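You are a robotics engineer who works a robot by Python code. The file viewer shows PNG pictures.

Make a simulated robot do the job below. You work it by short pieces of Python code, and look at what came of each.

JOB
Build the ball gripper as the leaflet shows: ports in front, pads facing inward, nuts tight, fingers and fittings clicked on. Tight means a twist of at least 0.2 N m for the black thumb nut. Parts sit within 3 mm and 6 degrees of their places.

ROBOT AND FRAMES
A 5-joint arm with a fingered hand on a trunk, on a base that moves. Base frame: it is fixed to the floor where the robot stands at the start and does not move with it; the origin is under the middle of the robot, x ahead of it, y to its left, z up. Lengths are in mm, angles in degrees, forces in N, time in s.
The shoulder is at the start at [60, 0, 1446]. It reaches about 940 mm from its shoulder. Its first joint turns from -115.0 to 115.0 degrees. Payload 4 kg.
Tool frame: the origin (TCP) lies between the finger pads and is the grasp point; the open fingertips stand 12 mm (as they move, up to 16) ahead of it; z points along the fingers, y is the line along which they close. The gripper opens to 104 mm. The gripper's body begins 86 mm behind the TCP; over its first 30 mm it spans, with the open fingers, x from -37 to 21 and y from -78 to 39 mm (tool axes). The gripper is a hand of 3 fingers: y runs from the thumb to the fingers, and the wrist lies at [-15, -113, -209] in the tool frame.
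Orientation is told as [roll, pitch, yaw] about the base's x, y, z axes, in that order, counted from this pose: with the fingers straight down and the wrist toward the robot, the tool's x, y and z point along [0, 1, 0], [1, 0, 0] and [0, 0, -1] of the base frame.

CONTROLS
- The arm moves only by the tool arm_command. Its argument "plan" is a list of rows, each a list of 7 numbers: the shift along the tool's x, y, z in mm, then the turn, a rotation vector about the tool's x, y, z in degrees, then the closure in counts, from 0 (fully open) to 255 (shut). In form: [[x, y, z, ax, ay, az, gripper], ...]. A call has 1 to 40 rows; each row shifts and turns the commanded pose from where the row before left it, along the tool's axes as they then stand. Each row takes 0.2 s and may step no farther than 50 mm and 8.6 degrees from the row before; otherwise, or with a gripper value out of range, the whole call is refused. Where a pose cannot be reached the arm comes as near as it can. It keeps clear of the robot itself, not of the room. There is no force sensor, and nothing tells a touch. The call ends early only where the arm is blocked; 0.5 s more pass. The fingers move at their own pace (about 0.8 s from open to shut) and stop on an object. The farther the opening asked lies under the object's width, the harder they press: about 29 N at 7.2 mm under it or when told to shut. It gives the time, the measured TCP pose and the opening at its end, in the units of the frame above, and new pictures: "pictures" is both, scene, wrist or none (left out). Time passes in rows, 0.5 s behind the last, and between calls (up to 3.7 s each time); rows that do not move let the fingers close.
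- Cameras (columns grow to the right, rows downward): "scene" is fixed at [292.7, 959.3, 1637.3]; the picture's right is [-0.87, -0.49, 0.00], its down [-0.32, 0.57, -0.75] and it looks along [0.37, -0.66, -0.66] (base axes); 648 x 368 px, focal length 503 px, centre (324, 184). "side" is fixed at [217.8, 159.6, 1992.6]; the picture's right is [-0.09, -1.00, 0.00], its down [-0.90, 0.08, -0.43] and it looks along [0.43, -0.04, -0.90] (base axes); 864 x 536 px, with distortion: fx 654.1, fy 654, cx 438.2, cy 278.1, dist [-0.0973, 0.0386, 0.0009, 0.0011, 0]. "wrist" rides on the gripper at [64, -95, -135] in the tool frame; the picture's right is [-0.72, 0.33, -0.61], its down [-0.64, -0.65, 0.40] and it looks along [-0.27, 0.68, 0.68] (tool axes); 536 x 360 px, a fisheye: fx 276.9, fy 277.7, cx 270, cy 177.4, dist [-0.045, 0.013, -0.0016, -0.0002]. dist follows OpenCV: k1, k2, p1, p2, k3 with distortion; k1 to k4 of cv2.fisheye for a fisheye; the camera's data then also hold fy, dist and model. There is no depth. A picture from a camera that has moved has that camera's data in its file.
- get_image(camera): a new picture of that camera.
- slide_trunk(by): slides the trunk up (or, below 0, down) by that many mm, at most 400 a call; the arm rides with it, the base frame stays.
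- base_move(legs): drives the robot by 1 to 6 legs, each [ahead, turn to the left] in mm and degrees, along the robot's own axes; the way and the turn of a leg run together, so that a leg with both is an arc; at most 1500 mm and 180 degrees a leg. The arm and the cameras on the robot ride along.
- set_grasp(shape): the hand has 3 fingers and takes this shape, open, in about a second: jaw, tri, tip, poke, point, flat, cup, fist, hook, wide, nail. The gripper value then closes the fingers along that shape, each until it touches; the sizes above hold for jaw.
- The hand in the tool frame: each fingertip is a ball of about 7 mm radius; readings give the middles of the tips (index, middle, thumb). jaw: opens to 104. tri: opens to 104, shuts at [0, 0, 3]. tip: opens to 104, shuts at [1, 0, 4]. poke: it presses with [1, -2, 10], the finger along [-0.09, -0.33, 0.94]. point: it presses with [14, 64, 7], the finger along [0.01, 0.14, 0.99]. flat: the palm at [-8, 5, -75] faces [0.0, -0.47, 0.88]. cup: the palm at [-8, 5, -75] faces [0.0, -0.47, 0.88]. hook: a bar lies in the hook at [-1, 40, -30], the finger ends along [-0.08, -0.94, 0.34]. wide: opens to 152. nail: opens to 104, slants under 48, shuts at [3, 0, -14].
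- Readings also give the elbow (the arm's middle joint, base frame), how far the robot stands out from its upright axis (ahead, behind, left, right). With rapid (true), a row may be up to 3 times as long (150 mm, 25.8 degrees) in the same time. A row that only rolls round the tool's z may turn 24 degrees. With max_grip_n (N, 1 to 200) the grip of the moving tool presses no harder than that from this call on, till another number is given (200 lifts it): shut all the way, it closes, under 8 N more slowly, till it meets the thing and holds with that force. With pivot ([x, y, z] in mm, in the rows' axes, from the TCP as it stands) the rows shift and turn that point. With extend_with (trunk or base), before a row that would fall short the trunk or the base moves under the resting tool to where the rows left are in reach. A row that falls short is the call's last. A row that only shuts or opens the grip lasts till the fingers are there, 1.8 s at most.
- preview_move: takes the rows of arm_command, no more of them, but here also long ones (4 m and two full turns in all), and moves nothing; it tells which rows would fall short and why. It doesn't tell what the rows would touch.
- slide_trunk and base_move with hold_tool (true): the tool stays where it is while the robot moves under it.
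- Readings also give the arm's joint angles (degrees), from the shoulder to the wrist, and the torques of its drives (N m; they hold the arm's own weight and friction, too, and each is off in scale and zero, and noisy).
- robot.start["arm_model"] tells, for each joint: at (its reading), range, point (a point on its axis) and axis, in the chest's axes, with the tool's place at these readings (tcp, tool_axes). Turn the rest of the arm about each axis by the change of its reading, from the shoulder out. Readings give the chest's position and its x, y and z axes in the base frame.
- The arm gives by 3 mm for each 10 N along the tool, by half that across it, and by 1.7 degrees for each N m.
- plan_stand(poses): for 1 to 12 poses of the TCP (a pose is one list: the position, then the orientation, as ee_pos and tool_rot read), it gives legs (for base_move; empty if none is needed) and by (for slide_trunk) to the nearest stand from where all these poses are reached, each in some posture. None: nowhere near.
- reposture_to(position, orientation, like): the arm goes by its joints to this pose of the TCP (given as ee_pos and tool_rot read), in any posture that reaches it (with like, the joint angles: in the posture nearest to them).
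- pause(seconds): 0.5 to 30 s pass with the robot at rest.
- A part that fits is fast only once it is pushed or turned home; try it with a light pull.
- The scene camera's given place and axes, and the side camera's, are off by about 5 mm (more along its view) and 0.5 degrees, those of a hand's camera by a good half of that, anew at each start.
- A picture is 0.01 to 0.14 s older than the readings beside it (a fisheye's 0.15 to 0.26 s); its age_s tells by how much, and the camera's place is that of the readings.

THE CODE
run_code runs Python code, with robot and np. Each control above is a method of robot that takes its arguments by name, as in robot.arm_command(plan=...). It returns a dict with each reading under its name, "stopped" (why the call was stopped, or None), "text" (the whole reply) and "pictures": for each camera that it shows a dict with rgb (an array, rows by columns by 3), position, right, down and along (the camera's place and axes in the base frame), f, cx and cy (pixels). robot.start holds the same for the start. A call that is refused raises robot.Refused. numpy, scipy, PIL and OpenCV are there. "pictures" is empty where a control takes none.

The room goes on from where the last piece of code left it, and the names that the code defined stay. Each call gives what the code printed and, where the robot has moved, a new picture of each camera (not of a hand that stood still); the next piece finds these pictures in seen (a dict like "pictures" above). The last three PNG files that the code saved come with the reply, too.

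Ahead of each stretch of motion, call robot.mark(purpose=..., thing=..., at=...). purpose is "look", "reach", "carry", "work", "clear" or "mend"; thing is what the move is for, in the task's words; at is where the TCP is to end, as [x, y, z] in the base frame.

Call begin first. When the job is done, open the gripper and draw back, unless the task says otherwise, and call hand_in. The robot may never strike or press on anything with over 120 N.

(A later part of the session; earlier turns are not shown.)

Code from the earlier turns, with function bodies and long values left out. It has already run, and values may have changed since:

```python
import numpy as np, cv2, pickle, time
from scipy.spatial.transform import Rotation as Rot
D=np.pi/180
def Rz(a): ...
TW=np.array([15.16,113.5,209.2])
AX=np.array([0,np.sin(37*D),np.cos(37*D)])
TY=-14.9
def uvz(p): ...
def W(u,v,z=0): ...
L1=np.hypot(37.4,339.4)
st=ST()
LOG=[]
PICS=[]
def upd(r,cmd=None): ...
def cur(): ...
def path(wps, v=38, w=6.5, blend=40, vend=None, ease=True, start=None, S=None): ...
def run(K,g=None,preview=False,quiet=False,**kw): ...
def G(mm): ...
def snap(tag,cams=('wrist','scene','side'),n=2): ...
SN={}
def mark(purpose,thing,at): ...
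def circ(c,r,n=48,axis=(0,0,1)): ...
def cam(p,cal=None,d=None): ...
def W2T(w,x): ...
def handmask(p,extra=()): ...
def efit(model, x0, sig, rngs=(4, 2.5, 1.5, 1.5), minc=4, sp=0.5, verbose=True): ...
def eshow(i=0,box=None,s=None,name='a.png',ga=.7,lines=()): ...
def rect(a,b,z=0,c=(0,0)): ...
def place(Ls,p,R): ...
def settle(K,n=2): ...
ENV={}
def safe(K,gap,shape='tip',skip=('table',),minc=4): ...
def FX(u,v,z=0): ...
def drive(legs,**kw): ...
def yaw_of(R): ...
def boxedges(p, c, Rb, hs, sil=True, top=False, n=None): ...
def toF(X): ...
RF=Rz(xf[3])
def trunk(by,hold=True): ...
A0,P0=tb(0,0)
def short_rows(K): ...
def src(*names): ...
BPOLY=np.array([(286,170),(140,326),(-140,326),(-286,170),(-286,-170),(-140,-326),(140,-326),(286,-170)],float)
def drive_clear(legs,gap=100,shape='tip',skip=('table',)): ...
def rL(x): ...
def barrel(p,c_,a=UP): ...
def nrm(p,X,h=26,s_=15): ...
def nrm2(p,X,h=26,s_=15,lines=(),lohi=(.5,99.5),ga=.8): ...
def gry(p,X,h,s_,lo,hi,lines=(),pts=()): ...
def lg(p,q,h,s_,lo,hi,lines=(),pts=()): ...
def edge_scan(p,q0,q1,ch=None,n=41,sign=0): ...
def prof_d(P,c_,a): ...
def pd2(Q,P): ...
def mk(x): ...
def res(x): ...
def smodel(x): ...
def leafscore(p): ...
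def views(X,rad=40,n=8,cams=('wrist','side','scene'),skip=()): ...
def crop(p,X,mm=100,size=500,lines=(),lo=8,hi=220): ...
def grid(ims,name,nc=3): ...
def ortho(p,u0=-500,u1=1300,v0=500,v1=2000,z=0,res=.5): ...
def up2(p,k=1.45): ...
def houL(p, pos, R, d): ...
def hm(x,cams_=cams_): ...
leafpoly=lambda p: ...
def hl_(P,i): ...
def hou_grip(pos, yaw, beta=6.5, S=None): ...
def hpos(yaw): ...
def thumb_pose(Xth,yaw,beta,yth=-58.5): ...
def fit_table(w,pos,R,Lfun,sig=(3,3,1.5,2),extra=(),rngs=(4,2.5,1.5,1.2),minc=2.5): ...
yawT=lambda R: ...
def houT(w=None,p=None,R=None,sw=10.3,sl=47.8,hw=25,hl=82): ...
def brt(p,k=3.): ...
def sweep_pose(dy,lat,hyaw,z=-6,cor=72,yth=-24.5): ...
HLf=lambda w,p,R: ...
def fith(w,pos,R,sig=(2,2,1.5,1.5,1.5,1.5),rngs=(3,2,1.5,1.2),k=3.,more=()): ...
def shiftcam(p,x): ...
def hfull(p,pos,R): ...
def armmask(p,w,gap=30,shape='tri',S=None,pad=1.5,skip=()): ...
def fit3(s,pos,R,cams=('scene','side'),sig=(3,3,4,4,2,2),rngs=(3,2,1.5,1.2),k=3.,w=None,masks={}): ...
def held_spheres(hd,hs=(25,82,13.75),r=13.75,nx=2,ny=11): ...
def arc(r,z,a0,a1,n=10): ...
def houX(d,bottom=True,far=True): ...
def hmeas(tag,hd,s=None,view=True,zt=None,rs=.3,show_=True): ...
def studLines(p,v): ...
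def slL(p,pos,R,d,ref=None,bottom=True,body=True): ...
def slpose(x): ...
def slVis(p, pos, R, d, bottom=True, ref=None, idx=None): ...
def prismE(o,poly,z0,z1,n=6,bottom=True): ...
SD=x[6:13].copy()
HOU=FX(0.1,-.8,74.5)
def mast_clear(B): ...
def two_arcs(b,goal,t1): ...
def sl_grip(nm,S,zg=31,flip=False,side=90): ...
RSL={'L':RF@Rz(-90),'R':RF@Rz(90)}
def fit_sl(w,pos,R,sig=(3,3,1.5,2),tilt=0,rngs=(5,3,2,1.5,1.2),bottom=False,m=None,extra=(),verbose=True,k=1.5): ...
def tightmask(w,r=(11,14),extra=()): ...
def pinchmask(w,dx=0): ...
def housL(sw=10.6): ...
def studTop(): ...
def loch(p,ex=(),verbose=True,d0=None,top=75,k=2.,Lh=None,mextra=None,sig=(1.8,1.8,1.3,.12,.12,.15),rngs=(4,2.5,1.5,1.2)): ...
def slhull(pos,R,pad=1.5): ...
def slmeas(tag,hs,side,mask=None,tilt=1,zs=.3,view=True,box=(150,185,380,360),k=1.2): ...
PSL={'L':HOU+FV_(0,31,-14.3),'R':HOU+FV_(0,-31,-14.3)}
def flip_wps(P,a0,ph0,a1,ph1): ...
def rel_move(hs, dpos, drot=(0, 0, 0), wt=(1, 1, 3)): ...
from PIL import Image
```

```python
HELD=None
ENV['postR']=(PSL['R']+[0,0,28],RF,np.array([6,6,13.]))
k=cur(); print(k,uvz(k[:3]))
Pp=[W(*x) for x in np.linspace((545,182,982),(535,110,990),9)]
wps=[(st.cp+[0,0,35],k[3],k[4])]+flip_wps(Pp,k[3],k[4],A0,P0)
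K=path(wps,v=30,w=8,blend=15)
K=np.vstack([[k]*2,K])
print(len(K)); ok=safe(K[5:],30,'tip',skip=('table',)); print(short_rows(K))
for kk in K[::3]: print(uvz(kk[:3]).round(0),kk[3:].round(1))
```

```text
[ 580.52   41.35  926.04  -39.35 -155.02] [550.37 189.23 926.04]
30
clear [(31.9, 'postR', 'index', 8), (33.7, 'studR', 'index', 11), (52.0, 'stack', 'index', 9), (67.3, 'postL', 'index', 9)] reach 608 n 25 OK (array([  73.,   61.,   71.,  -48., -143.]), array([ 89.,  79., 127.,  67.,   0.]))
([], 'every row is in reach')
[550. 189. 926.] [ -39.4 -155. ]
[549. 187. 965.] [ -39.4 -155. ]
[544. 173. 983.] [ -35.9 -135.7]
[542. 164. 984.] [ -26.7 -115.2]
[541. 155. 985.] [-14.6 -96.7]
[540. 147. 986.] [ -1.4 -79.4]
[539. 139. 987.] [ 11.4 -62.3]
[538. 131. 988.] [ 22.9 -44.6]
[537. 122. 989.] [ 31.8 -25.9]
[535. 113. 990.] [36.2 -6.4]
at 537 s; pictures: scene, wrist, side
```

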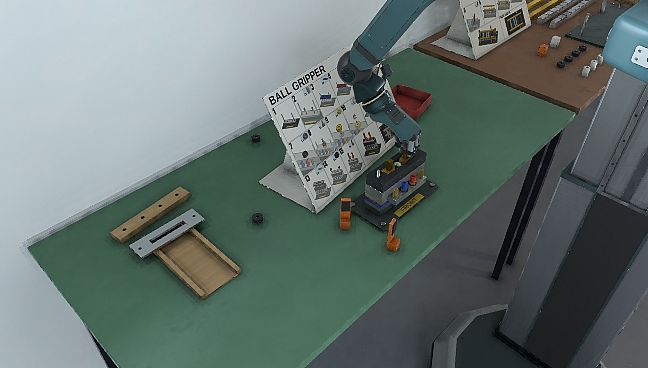

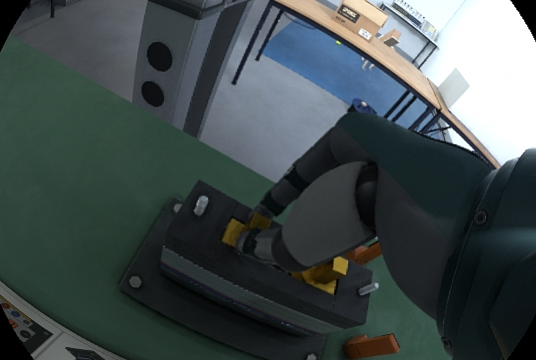

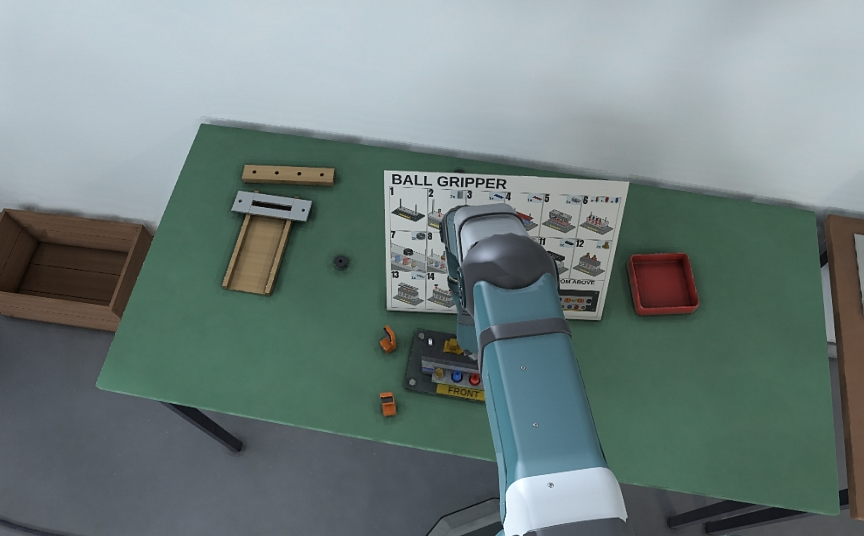

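```python
k=cur(); gl=st.cp+[0,0,42]
mark('clear','brass slider',gl)
K=np.vstack([[k]*2,path([(gl,k[3],k[4])],v=20)])
run(K,g=G(30))
s=snap('cv0',n=3)
w=s['wrist']
Image.fromarray(np.hstack([crop(w,FX(0,0,80),90,700),crop(s['scene'],FX(0,0,80),90,700),crop(s['side'],FX(0,0,80),90,700)])).save('cv0.png')
```

```text
t 538.7 stop=None p [579.8  41.2 968.6] uvz [549.71 188.9  968.6 ] err(uvz) [-0.66 -0.33  0.56] erot [ 0.02 -0.14 -0.09] gap 30.8
   al,ph,psi,off [ -39.21 -154.95    2.48    0.03] S [ 131.14   87.74 1442.1 ] head 74.6 q [  72.2   82.5   66.    70.9 -155.1] tq [ -0.51 -19.6   -4.02   0.79   0.1 ] tips [[-0.1, 23.1, 4.9], [-8.3, -3.9, -47.8], [0.1, -23.0, 3.1]]
at 539 s; pictures: scene, wrist, side
```

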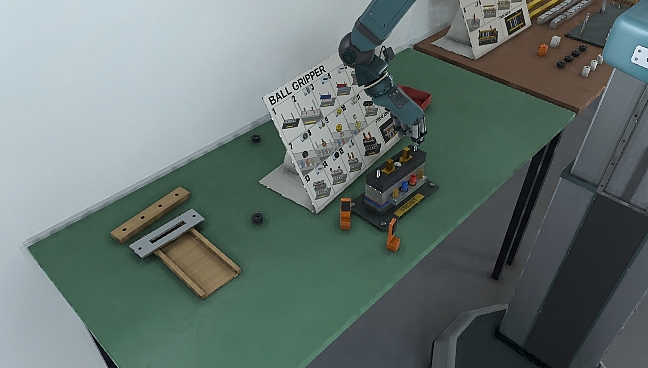

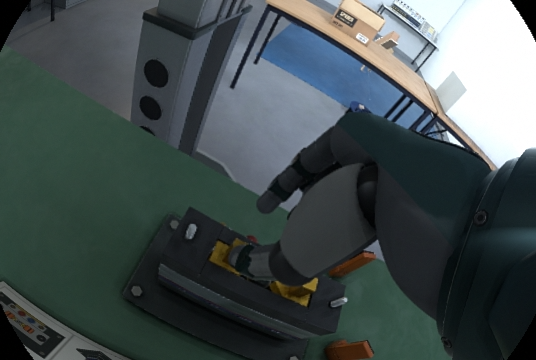

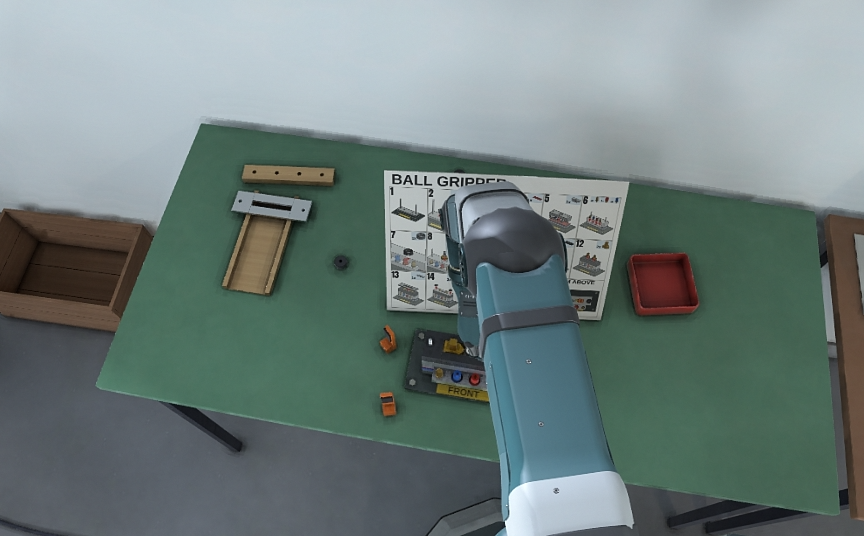

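View /workdir/runs/start0/cv0.png

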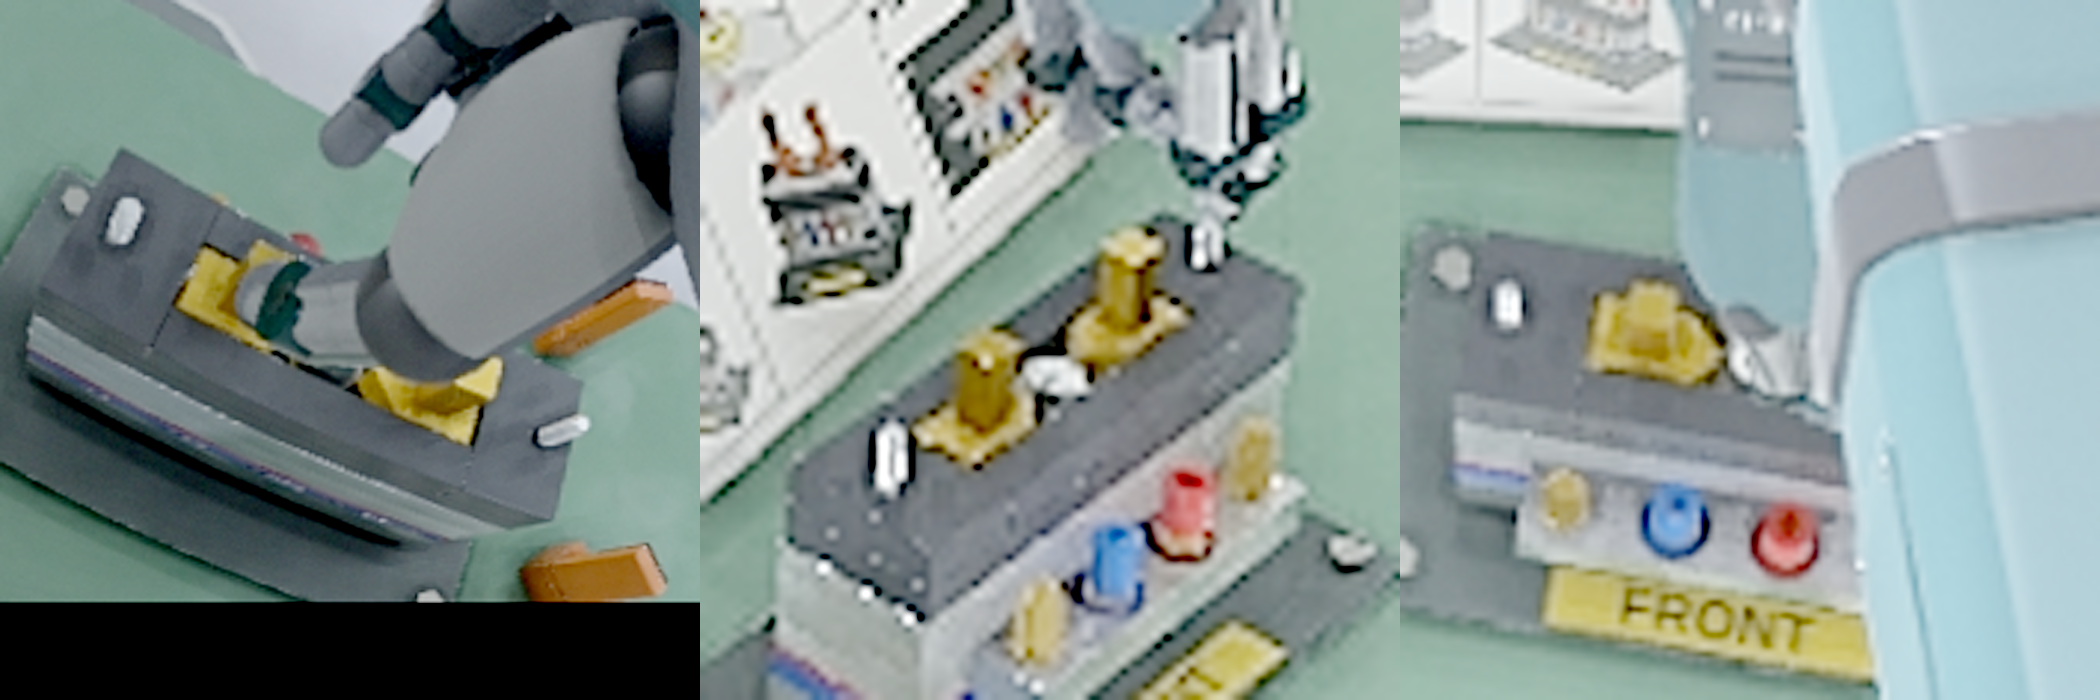

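```python
k=cur()
Pp=[W(*x) for x in np.linspace((549,188,972),(535,100,990),9)]
Pp[0]=st.cp.copy()
for i,z in enumerate([None,978,984,987,989,990,990,990,990]):
    if z: Pp[i][2]=z
wps=flip_wps(Pp,k[3],k[4],A0,P0)[1:]
K=path(wps,v=30,w=8,blend=15)
ok=safe(K,60,'tip',skip=('table',)); sr=short_rows(K); print(sr)
if ok and not sr[0]:
    mark('reach','grey slotted cover',W(829.5,684,819))
    run(K,g=list(np.linspace(st.g,G(66),len(K))))
    s=snap('cv1',n=3); w=s['wrist']
    c_=loch(w)
    Image.fromarray(np.hstack([crop(w,FX(0,0,80),90,900,lines=housL()),crop(s['side'],FX(0,0,80),90,900)])).save('cv1.png')
```

```text
clear [(22.4, 'postR', 'index', 10), (29.8, 'studR', 'index', 13), (45.5, 'stack', 'index', 10), (60.3, 'postL', 'index', 10)] reach 622 n 26 OK (array([  72.,   61.,   66.,  -48., -152.]), array([ 90.,  82., 127.,  70.,   0.]))
([], 'every row is in reach')
t 544.3 stop=None p [542.7 -41.2 989.2] uvz [535.05  99.73 989.2 ] err(uvz) [ 0.05 -0.27 -0.8 ] erot [-0.2   0.1   0.11] gap 66.8
   al,ph,psi,off [ 36.9   -0.15 -15.24  -0.14] S [ 131.07   87.62 1442.1 ] head 74.6 q [ 90.   64.7 126.4 -48.   -0.1] tq [ -0.3  -14.56  -0.91  -0.7    0.  ] tips [[-0.2, 40.0, 4.1], [-8.4, -4.2, -46.9], [-0.1, -41.6, 3.1]]
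efit [-0.34  1.83  0.97  0.04  0.16  0.4 ] sd [0.2  0.2  0.26 0.07 0.06 0.06] n 270 med|e| 0.26
at 544 s; pictures: scene, wrist, side, cv1.png
```

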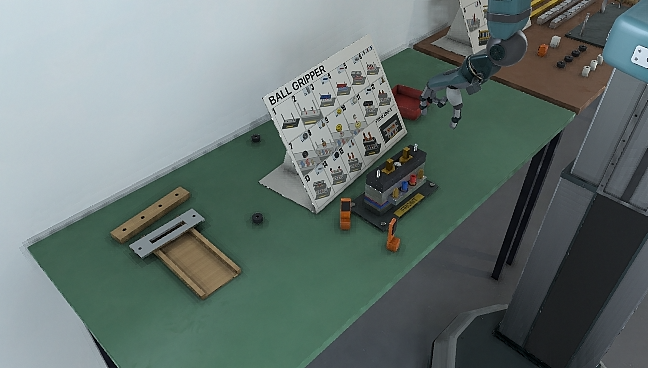

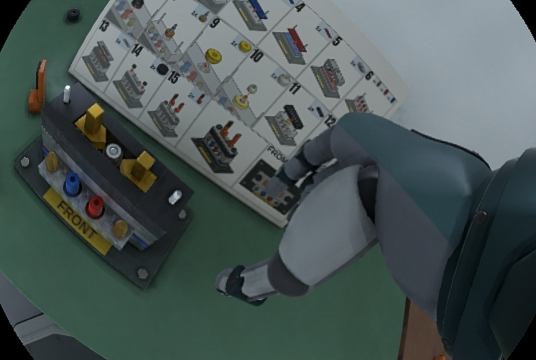

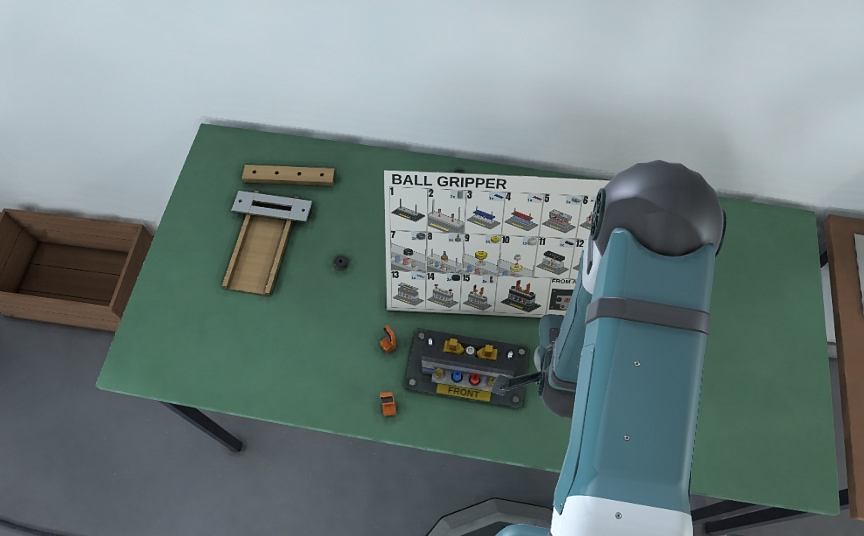

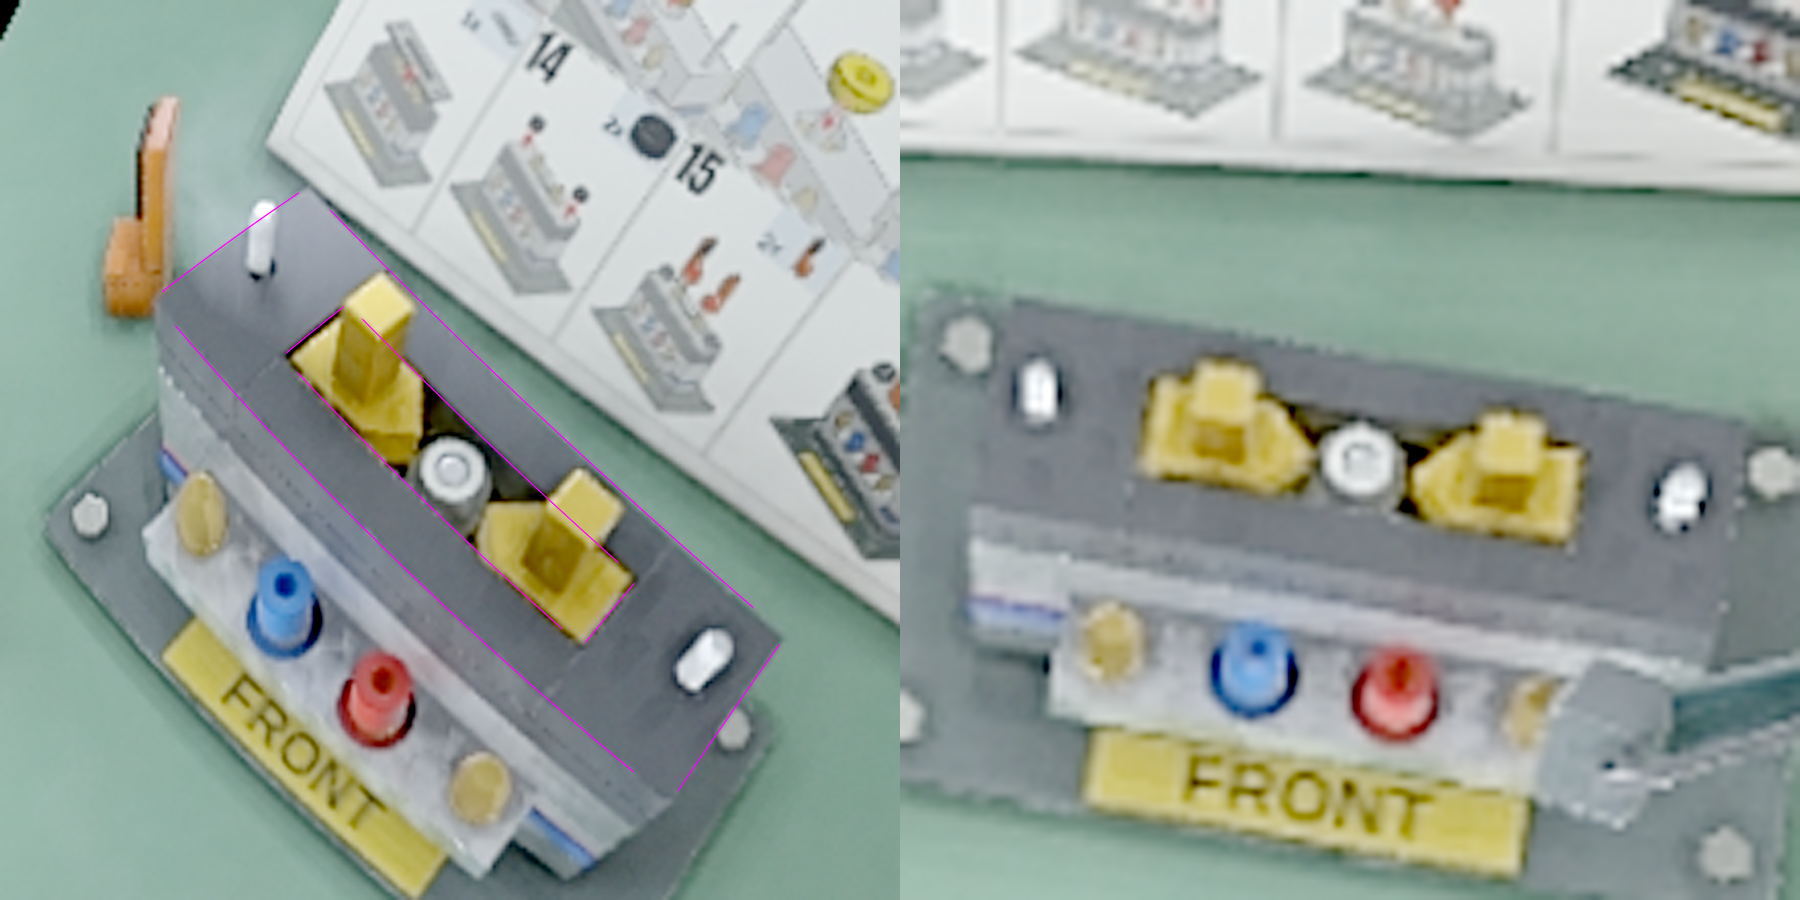

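```python
src('fit_sl','slVis','boxedges','rect','circ','place','rectify','housL','studTop','eshow'); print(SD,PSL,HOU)
print(views(W(829.5,684,819),n=10))
```

```text
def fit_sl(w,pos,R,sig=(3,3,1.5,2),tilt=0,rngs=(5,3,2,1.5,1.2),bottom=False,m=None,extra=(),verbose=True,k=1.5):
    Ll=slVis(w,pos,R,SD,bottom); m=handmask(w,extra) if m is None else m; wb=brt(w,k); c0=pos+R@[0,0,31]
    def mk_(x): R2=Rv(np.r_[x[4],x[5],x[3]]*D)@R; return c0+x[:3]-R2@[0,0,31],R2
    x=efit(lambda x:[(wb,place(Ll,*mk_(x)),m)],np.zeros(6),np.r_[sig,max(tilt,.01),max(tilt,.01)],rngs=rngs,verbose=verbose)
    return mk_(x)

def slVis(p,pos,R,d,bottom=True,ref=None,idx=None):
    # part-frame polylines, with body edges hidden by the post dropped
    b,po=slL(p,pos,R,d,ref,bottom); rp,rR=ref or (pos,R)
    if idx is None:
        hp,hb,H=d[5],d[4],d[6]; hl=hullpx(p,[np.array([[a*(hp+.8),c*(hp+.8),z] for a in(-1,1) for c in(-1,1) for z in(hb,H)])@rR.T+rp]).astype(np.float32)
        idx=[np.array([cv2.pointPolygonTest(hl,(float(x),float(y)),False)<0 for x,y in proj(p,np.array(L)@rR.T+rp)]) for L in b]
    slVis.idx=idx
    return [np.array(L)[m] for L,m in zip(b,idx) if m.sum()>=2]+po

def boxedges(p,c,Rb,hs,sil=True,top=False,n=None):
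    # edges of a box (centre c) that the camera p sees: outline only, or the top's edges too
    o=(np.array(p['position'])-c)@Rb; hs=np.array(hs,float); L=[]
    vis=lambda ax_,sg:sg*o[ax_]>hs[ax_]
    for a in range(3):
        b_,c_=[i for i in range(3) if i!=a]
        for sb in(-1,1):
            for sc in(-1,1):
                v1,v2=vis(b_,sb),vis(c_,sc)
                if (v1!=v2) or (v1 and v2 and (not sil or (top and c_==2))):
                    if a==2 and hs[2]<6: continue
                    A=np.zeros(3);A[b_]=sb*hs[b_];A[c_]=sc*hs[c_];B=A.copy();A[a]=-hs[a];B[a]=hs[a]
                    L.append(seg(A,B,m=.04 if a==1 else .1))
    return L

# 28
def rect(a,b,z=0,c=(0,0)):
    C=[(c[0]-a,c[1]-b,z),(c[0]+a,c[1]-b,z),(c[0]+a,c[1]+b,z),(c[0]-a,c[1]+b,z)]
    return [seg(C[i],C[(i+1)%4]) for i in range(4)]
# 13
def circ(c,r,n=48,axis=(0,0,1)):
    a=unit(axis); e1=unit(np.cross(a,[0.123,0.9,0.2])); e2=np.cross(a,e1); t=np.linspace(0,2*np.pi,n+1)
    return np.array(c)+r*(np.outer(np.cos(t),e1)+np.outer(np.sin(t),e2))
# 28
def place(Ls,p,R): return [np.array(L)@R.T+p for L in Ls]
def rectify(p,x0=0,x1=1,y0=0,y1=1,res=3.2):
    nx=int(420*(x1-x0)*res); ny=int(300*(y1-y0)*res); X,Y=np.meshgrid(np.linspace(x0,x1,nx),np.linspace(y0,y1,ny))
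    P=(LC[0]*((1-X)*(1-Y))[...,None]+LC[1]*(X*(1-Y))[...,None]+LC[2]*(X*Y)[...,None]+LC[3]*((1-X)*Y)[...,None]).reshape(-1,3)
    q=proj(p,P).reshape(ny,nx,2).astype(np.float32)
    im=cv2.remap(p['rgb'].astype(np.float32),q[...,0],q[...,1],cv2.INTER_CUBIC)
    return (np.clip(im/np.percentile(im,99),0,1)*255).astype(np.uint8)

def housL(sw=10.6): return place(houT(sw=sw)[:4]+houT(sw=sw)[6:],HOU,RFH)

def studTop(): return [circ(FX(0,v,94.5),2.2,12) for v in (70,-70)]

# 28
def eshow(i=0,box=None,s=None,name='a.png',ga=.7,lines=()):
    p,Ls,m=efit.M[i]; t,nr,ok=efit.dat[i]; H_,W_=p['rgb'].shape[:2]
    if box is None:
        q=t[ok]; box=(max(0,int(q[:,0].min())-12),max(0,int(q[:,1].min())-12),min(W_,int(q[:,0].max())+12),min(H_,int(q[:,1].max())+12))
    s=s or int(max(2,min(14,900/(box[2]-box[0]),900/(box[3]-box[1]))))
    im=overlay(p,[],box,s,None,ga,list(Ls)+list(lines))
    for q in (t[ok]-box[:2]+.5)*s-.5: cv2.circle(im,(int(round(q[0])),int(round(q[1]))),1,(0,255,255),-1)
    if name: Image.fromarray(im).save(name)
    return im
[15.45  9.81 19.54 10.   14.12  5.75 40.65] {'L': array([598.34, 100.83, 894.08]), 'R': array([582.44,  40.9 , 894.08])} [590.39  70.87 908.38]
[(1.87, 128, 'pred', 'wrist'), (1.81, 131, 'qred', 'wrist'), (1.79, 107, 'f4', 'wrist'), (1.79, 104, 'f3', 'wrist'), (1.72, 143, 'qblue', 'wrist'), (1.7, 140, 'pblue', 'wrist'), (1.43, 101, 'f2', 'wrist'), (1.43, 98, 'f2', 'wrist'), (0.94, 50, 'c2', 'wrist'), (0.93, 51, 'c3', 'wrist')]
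at 544 s; pictures: none, as the robot has not moved
```

```python
w=cam(SN['cv1']['wrist'])
SLP={}
for sname,Rs in RSL.items():
    pos,R_=fit_sl(w,PSL[sname],Rs,sig=(1,2,.3,1.5))
    SLP[sname]=(pos,R_); print(sname,toF(pos),Rot.from_matrix(R_@Rs.T).as_rotvec()/D)
cv_=W(829.5,684,819); 
ims=[crop(PICS[i],cv_,100,600,lo=20,hi=200) for i in (128,107,143,101,50)]+[crop(SN['cv1']['side'],cv_,100,600,lo=20,hi=230)]
Image.fromarray(np.vstack([np.hstack(ims[:3]),np.hstack(ims[3:])])).save('cv2.png')
```

```text
efit [ 0.75 -0.67 -0.05 -0.69 -0.   -0.  ] sd [0.2  0.11 0.28 0.65 0.01 0.01] n 79 med|e| 0.19
L [ 1.   29.75 60.15] [-0.   -0.   -0.69]
efit [-0.14 -0.44 -0.04  0.56 -0.   -0.  ] sd [0.18 0.07 0.28 0.56 0.01 0.01] n 88 med|e| 0.25
R [  0.08 -32.26  60.16] [-0.   -0.    0.56]
at 544 s; pictures: cv2.png
```

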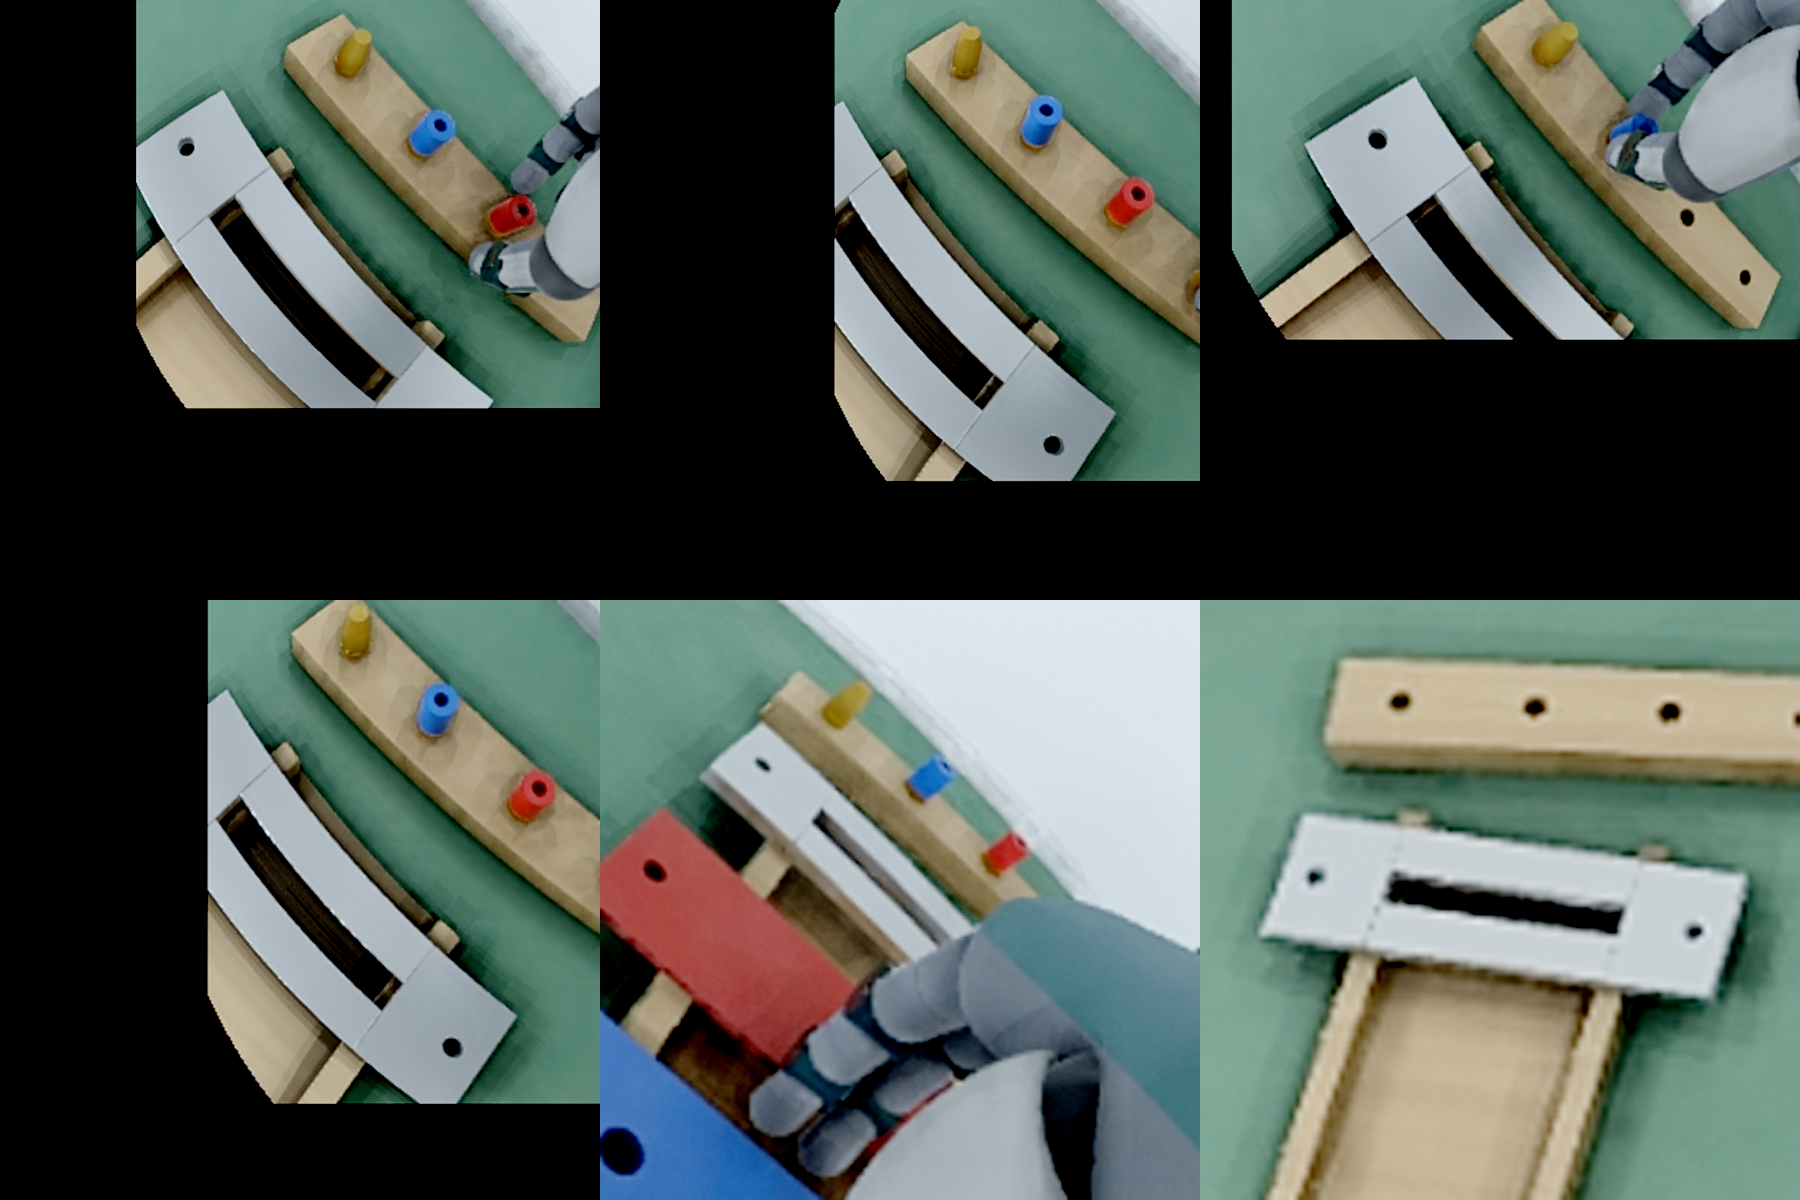

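```python
def covT(p,pos,R,d=(25.1,82.2,6.5,42.,3.25,6.),top=False):
    hw,hl,sw,sl,hr,th=d
    L=[l-[0,0,th/2] for l in boxedges(p,pos-R@[0,0,th/2],R,[hw,hl,th/2],top=top)]
    return L+[circ([0,v,0],hr,18) for v in (70,-70)]+rect(sw,sl)
CR0=Rz(-14.6); cv_=W(829.5,684,819)
res_=[]
for i in (128,107,143,101,131,140):
    c_=cam(PICS[i]); m=handmask(c_)
    d0=np.array([25.1,82.2,6.5,42.,3.25])
    def mdl(x):
        return [(c_,place(covT0(x),cv_+np.r_[x[:3]],Rz(x[3])@CR0),m)]
    def covT0(x):
        d=d0+x[4:]; return rect(d[0],d[1])+[circ([0,v,0],d[4],18) for v in (70,-70)]+rect(d[2],d[3])
    x=efit(mdl,np.zeros(9),(3,3,1,1,.3,.5,1,2,.5),rngs=(5,3,2,1.5,1.2),verbose=False)
    print(i,uvz(cv_+x[:3]),x[3]-14.6,d0+x[4:],efit.sd.round(2))
eshow(0,name='cv3.png')
```

```text
Traceback (most recent call last):
  File "code368", line 14, in <module>
    x=efit(mdl,np.zeros(9),(3,3,1,1,.3,.5,1,2,.5),rngs=(5,3,2,1.5,1.2),verbose=False)
  File "code66", line 5, in gn
    f=res(x); J=np.stack([(res(x+h*e)-f)/h for e in np.eye(len(x))],1)
ValueError: operands could not be broadcast together with shapes (244,2) (242,2)
at 544 s; pictures: none, as the robot has not moved
```

```python
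def rectn(a,b,na,nb,z=0,m=.08):
    t=lambda n:np.linspace(-1+m,1-m,n)
    return [np.c_[a*t(na),np.full(na,s*b),np.full(na,z)] for s in(-1,1)]+[np.c_[np.full(nb,s*a),b*t(nb),np.full(nb,z)] for s in(-1,1)]
for i in (128,107,143,101,131,140):
    c_=cam(PICS[i]); m=handmask(c_)
    d0=np.array([25.1,82.2,6.5,42.,3.25])
    def covT0(x):
        d=d0+x[4:]; return rectn(d[0],d[1],14,40)+[circ([0,v,0],d[4],18) for v in (70,-70)]+rectn(d[2],d[3],6,30)
    x=efit(lambda x:[(c_,place(covT0(x),cv_+np.r_[x[:3]],Rz(x[3])@CR0),m)],np.zeros(9),(3,3,1,1,.3,.5,1,2,.5),rngs=(5,3,2,1.5,1.2),verbose=False)
    print(i,uvz(cv_+x[:3]),round(x[3]-14.6,2),d0+x[4:],efit.sd.round(2))
    if i==128: eshow(0,name='cv3.png')
```

```text
128 [827.54 683.4  819.68] -14.74 [25.06 81.93  6.48 44.08  3.56] [0.05 0.06 0.25 0.04 0.06 0.14 0.04 0.11 0.07]
107 [829.31 682.66 819.67] -14.66 [25.19 81.99  6.55 39.01  3.61] [0.04 0.07 0.29 0.05 0.06 0.14 0.04 0.11 0.07]
143 [828.92 683.04 818.87] -14.87 [25.11 81.99  6.32 43.96  3.53] [0.19 0.14 0.87 0.07 0.15 0.14 0.07 0.21 0.07]
101 [828.83 683.46 820.  ] -14.71 [25.1  82.02  6.54 43.9   3.49] [0.04 0.07 0.36 0.05 0.07 0.16 0.05 0.13 0.08]
131 [828.8  682.72 818.6 ] -14.79 [25.36 82.04  6.48 43.71  3.63] [0.05 0.07 0.27 0.05 0.06 0.15 0.04 0.11 0.08]
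140 [828.47 682.36 818.92] -14.83 [25.14 82.07  6.4  43.96  3.54] [0.17 0.14 0.87 0.07 0.15 0.14 0.07 0.21 0.07]
at 544 s; pictures: cv3.png
```

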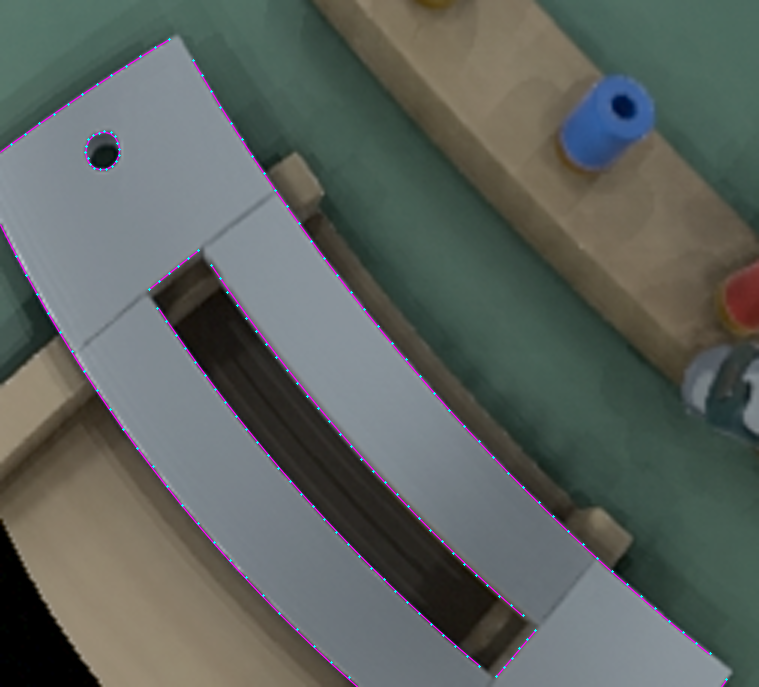

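```python
for i,l in enumerate(LOG):
    if l['shape'] in('tri','jaw') and i>62: print(i,l['clock'],uvz(np.array(l['ee_pos'])).round(0),l['shape'],l['finger_gap'],l['fingertips'],l['joint torques'][5])
COV=W(828.7,683,819.2); CR0=Rz(-14.77); CD=(25.1,82.0,6.48,44.,3.55,6.)
print(drive_clear([(580,0)],100,'jaw'))
```

```text
183 413.9 [433. -71. 838.] tri 93.3 [[8.3, 56.2, 4.4], [-8.7, 51.8, 4.0], [-0.1, -57.6, 1.8]] -0.67
184 416.4 [435. -72. 812.] tri 36.7 [[8.0, 24.5, 4.0], [-8.5, 24.7, 4.5], [-0.1, -26.7, 2.8]] -0.01
185 417.3 [433. -70. 813.] tri 32.0 [[8.1, 21.8, 3.9], [-8.8, 22.9, 4.0], [-0.4, -23.4, 2.4]] -0.59
186 418.6 [433. -70. 813.] tri 14.3 [[8.6, 10.1, 3.3], [-7.4, 13.4, 3.6], [-0.3, -18.6, 2.7]] -0.51
187 419.9 [432. -72. 824.] tri 11.2 [[9.1, 10.0, 3.1], [-8.7, 11.7, 4.2], [0.9, -14.7, 2.5]] -0.6
188 421.1 [432. -72. 824.] tri 11.2 [[9.0, 9.0, 2.3], [-8.3, 11.0, 4.1], [-0.1, -15.3, 3.0]] -0.62
189 423.2 [468.  29. 851.] tri 9.6 [[9.0, 9.0, 2.3], [-8.3, 11.0, 4.1], [1.1, -15.0, 3.4]] -0.75
190 426.2 [552. 219. 934.] tri 9.6 [[9.0, 9.0, 2.3], [-8.4, 10.4, 4.1], [1.1, -15.0, 3.4]] -0.57
191 427.1 [553. 220. 929.] tri 9.7 [[9.0, 9.0, 2.3], [-8.5, 10.8, 4.3], [1.1, -15.0, 3.4]] -0.64
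192 428.0 [554. 216. 927.] tri 10.3 [[9.0, 9.0, 2.3], [-8.5, 10.8, 4.3], [1.1, -15.0, 3.4]] -0.63
193 429.1 [554. 216. 927.] tri 10.3 [[9.0, 9.0, 2.3], [-8.5, 10.8, 4.3], [1.1, -15.0, 3.4]] -0.62
194 430.1 [552. 219. 921.] tri 10.3 [[9.0, 9.0, 2.3], [-8.5, 10.8, 4.3], [1.1, -15.0, 3.4]] -0.68
195 431.2 [553. 218. 912.] tri 10.3 [[9.0, 9.0, 2.3], [-8.5, 10.8, 4.3], [1.1, -15.0, 3.4]] -0.69
196 432.6 [553. 218. 912.] tri 29.8 [[8.9, 22.1, 3.6], [-8.4, 21.8, 3.7], [-0.3, -23.2, 3.2]] -0.61
197 437.0 [915. 481. 846.] tri 97.4 [[9.1, 57.6, 3.1], [-8.2, 59.7, 3.9], [-0.2, -60.4, 0.8]] -0.66
198 446.5 [916. 491. 821.] tri 91.7 [[9.1, 57.6, 3.1], [-8.2, 59.7, 3.9], [1.5, -55.0, 1.8]] -0.69
199 455.4 [917. 502. 821.] tri 91.5 [[9.1, 57.6, 3.1], [-8.2, 59.7, 3.9], [1.2, -54.0, 1.1]] -0.72
200 457.5 [945. 490. 821.] tri 49.6 [[9.1, 32.3, 3.1], [-8.0, 31.4, 3.9], [0.0, -32.6, 2.9]] -0.63
201 459.2 [948. 494. 822.] tri 38.9 [[9.2, 27.9, 3.5], [-8.9, 28.1, 3.9], [0.2, -30.6, 4.0]] -0.08
202 460.1 [948. 495. 821.] tri 31.4 [[8.1, 23.9, 4.8], [-7.3, 25.1, 4.1], [0.4, -26.0, 3.4]] -0.22
203 461.3 [948. 495. 835.] tri 26.2 [[9.5, 21.9, 4.0], [-7.6, 23.0, 3.0], [-1.2, -20.7, 3.4]] -0.55
204 463.3 [904. 503. 885.] tri 25.9 [[9.5, 21.9, 4.0], [-7.6, 23.0, 3.0], [0.1, -21.4, 3.6]] -0.45
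205 469.6 [550. 156. 961.] tri 25.2 [[9.5, 21.9, 4.0], [-8.0, 23.1, 4.0], [-0.8, -21.3, 2.9]] -0.66
206 471.1 [550. 154. 954.] tri 25.2 [[9.5, 21.9, 4.0], [-8.0, 23.1, 4.0], [-0.8, -21.3, 2.9]] -0.57
207 472.0 [552. 155. 952.] tri 25.2 [[9.5, 21.9, 4.0], [-8.0, 23.1, 4.0], [-0.8, -21.3, 2.9]] -0.59
208 473.2 [552. 155. 946.] tri 25.2 [[9.5, 21.9, 4.0], [-8.0, 23.1, 4.0], [-0.8, -21.3, 2.9]] -0.62
209 474.5 [552. 155. 925.] tri 25.3 [[9.5, 21.9, 4.0], [-8.0, 23.1, 4.0], [-0.8, -21.3, 2.9]] -0.76
210 476.2 [551. 156. 910.] tri 25.4 [[9.5, 21.9, 4.0], [-8.3, 21.9, 4.7], [-0.2, -21.3, 3.1]] 0.38
211 477.8 [551. 155. 908.] tri 25.2 [[9.5, 21.9, 4.0], [-8.3, 21.9, 4.7], [-0.2, -21.3, 3.1]] -0.96
212 478.9 [552. 155. 902.] tri 25.6 [[9.4, 21.1, 4.7], [-8.3, 21.9, 4.7], [-0.2, -22.5, 4.1]] -0.17
213 479.8 [552. 154. 901.] tri 44.3 [[8.7, 30.8, 4.2], [-8.6, 31.2, 3.6], [-1.0, -32.2, 2.8]] -0.63
214 481.2 [526. 154. 976.] tri 45.3 [[8.9, 29.9, 3.3], [-9.6, 30.0, 3.9], [-0.2, -30.9, 2.8]] -0.54
([(53.4, 'postR', 'middle'), (53.8, 'postL', 'middle')], 57.0, array([135.07, 607.61,  89.53]))
at 544 s; pictures: none, as the robot has not moved
```

```python
mark('reach','grey slotted cover',COV)
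r=robot.set_grasp(shape='tri'); upd(r); st.g=0
drive([(583,0)])
trunk(-75,hold=False)
s=snap('cv4',n=3); w=cam(s['wrist'])
pos,R_=fit_table(w,COV,CR0,lambda p,a,b:covT(p,a,b,CD),sig=(3,3,.7,.5))
print(uvz(pos),yawT(R_) if 0 else np.degrees(np.arctan2(R_[1,0],R_[0,0])))
eshow(0,name='cv4.png')
```

```text
t 548.6 stop=None p [699.8 529.  988.2] uvz [540.25 691.15 988.2 ] err(uvz) [0.39 0.18 0.21] erot [-0.11 -0.14 -0.04] gap 97.5
   al,ph,psi,off [ 37.    -0.53 -15.64   0.03] S [ 136.68  681.43 1440.95] head 74.6 q [ 90.   64.7 126.4 -48.   -0.3] tq [ -0.21 -15.11  -0.85  -0.63   0.03] tips [[8.3, 56.8, 3.5], [-9.5, 58.8, 3.7], [0.9, -59.0, 2.3]]
base [135.88 621.43  89.52] cmd off [ 36.86  -0.61 -15.77   0.22]
t 552.5 stop=None p [700.2 528.5 913.2] uvz [540.76 690.77 913.2 ] err(uvz) [ 0.9  -0.2   0.21] erot [-0.11 -0.14 -0.04] gap 97.5
   al,ph,psi,off [ 37.    -0.39 -15.47  -0.08] S [ 135.89  680.18 1367.1 ] head 74.6 q [ 90.   64.6 126.5 -47.9  -0.3] tq [ -0.51 -14.51  -0.89  -0.7    0.02] tips [[8.3, 56.8, 3.5], [-9.5, 58.8, 3.7], [0.9, -59.0, 2.3]]
efit [ 1.56 -0.46 -0.12  0.42] sd [0.82 0.28 0.51 0.19] n 191 med|e| 0.09
[830.33 682.96 819.08] -14.350194952726616
at 558 s; pictures: scene, wrist, side, cv4.png
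```

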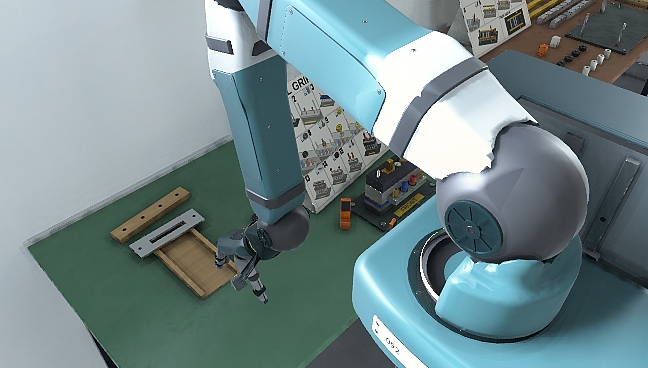

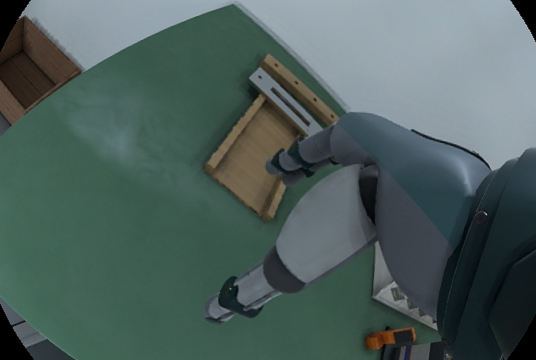

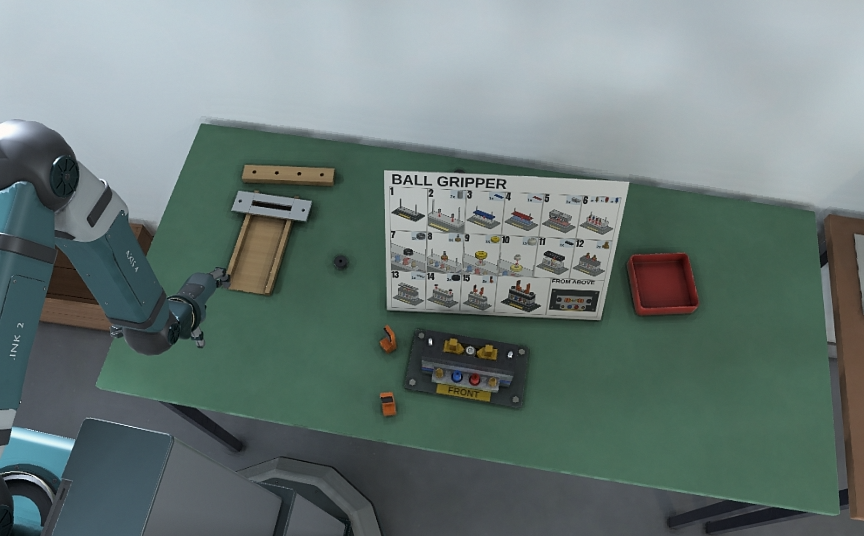

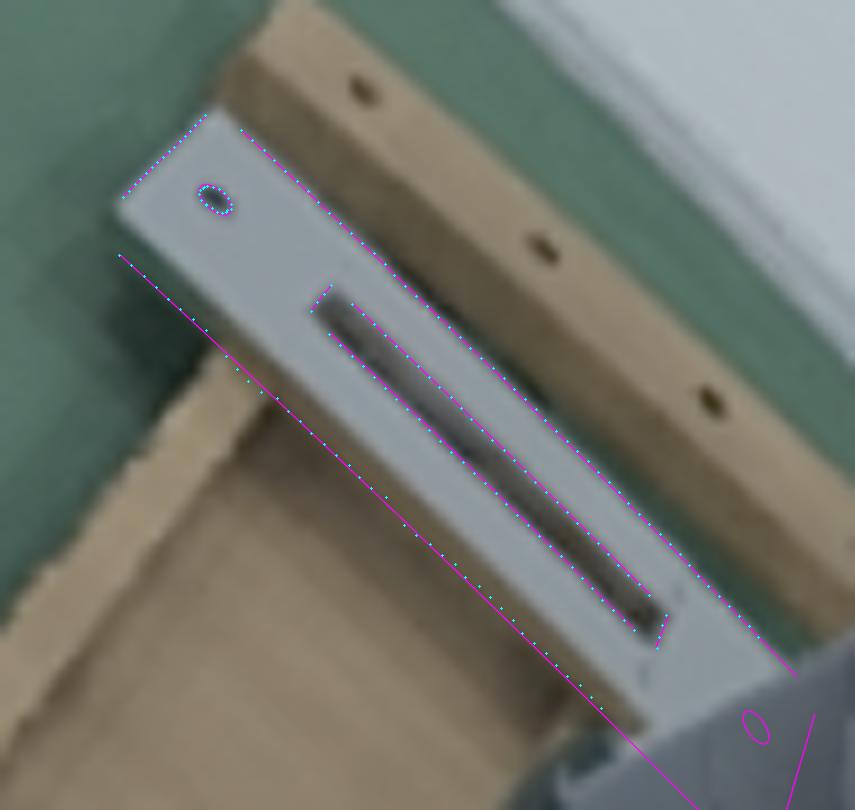

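```python
COV=W(829.5,683,819.1)
gl=COV+[0,0,.6]; pre=gl+[0,0,22]
K=settle(path([(W(790,684,880),A0,P0),(pre,A0,P0)],v=38,blend=45),1)
if safe(K,66,'tri',skip=('table','cover')) and not short_rows(K)[0]:
    run(K,g=list(np.minimum(G(66),np.linspace(0,G(66)*1.6,len(K)))))
    s=snap('cv5',('wrist',),n=3); w=cam(s['wrist'])
    pos,R_=fit_table(w,COV,CR0,lambda p,a,b:covT(p,a,b,CD),sig=(3,3,1.5,.7))
    print(uvz(pos),np.degrees(np.arctan2(R_[1,0],R_[0,0])),'in tool',W2T(w,pos),'tool yaw',yaw_of(st.R))
    eshow(0,name='cv5.png')
```

```text
clear [(5.7, 'rack', 'index', 9), (28.5, 'holder', 'index', 9), (158.2, 'nut1', 'middle', 4), (159.8, 'wall', 'index', 9)] reach 661 n 11 OK (array([ 90.,  65.,  50., -45.,  -0.]), array([ 91.,  93., 124.,  -0.,  -0.]))
t 563.2 stop=None p [976.1 447.8 844.1] uvz [828.14 683.73 844.1 ] err(uvz) [-1.36  0.73  2.4 ] erot [0.1  0.1  0.12] gap 66.5
   al,ph,psi,off [ 36.9   -0.03 -15.91   0.15] S [ 136.08  680.23 1367.1 ] head 74.6 q [90.4 92.2 51.2 -0.4  0. ] tq [ -0.57 -21.46  -5.86  -0.69   0.06] tips [[8.0, 40.7, 4.0], [-9.0, 39.4, 3.2], [-0.2, -41.0, 2.3]]
efit [-0.59  0.9  -0.55  0.13] sd [0.12 0.07 0.19 0.07] n 158 med|e| 0.23
[828.7  683.71 818.55] -14.64036810766576 in tool [-0.05  0.6  25.55] tool yaw -15.8
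at 563 s; pictures: scene, wrist, side, cv5.png
```

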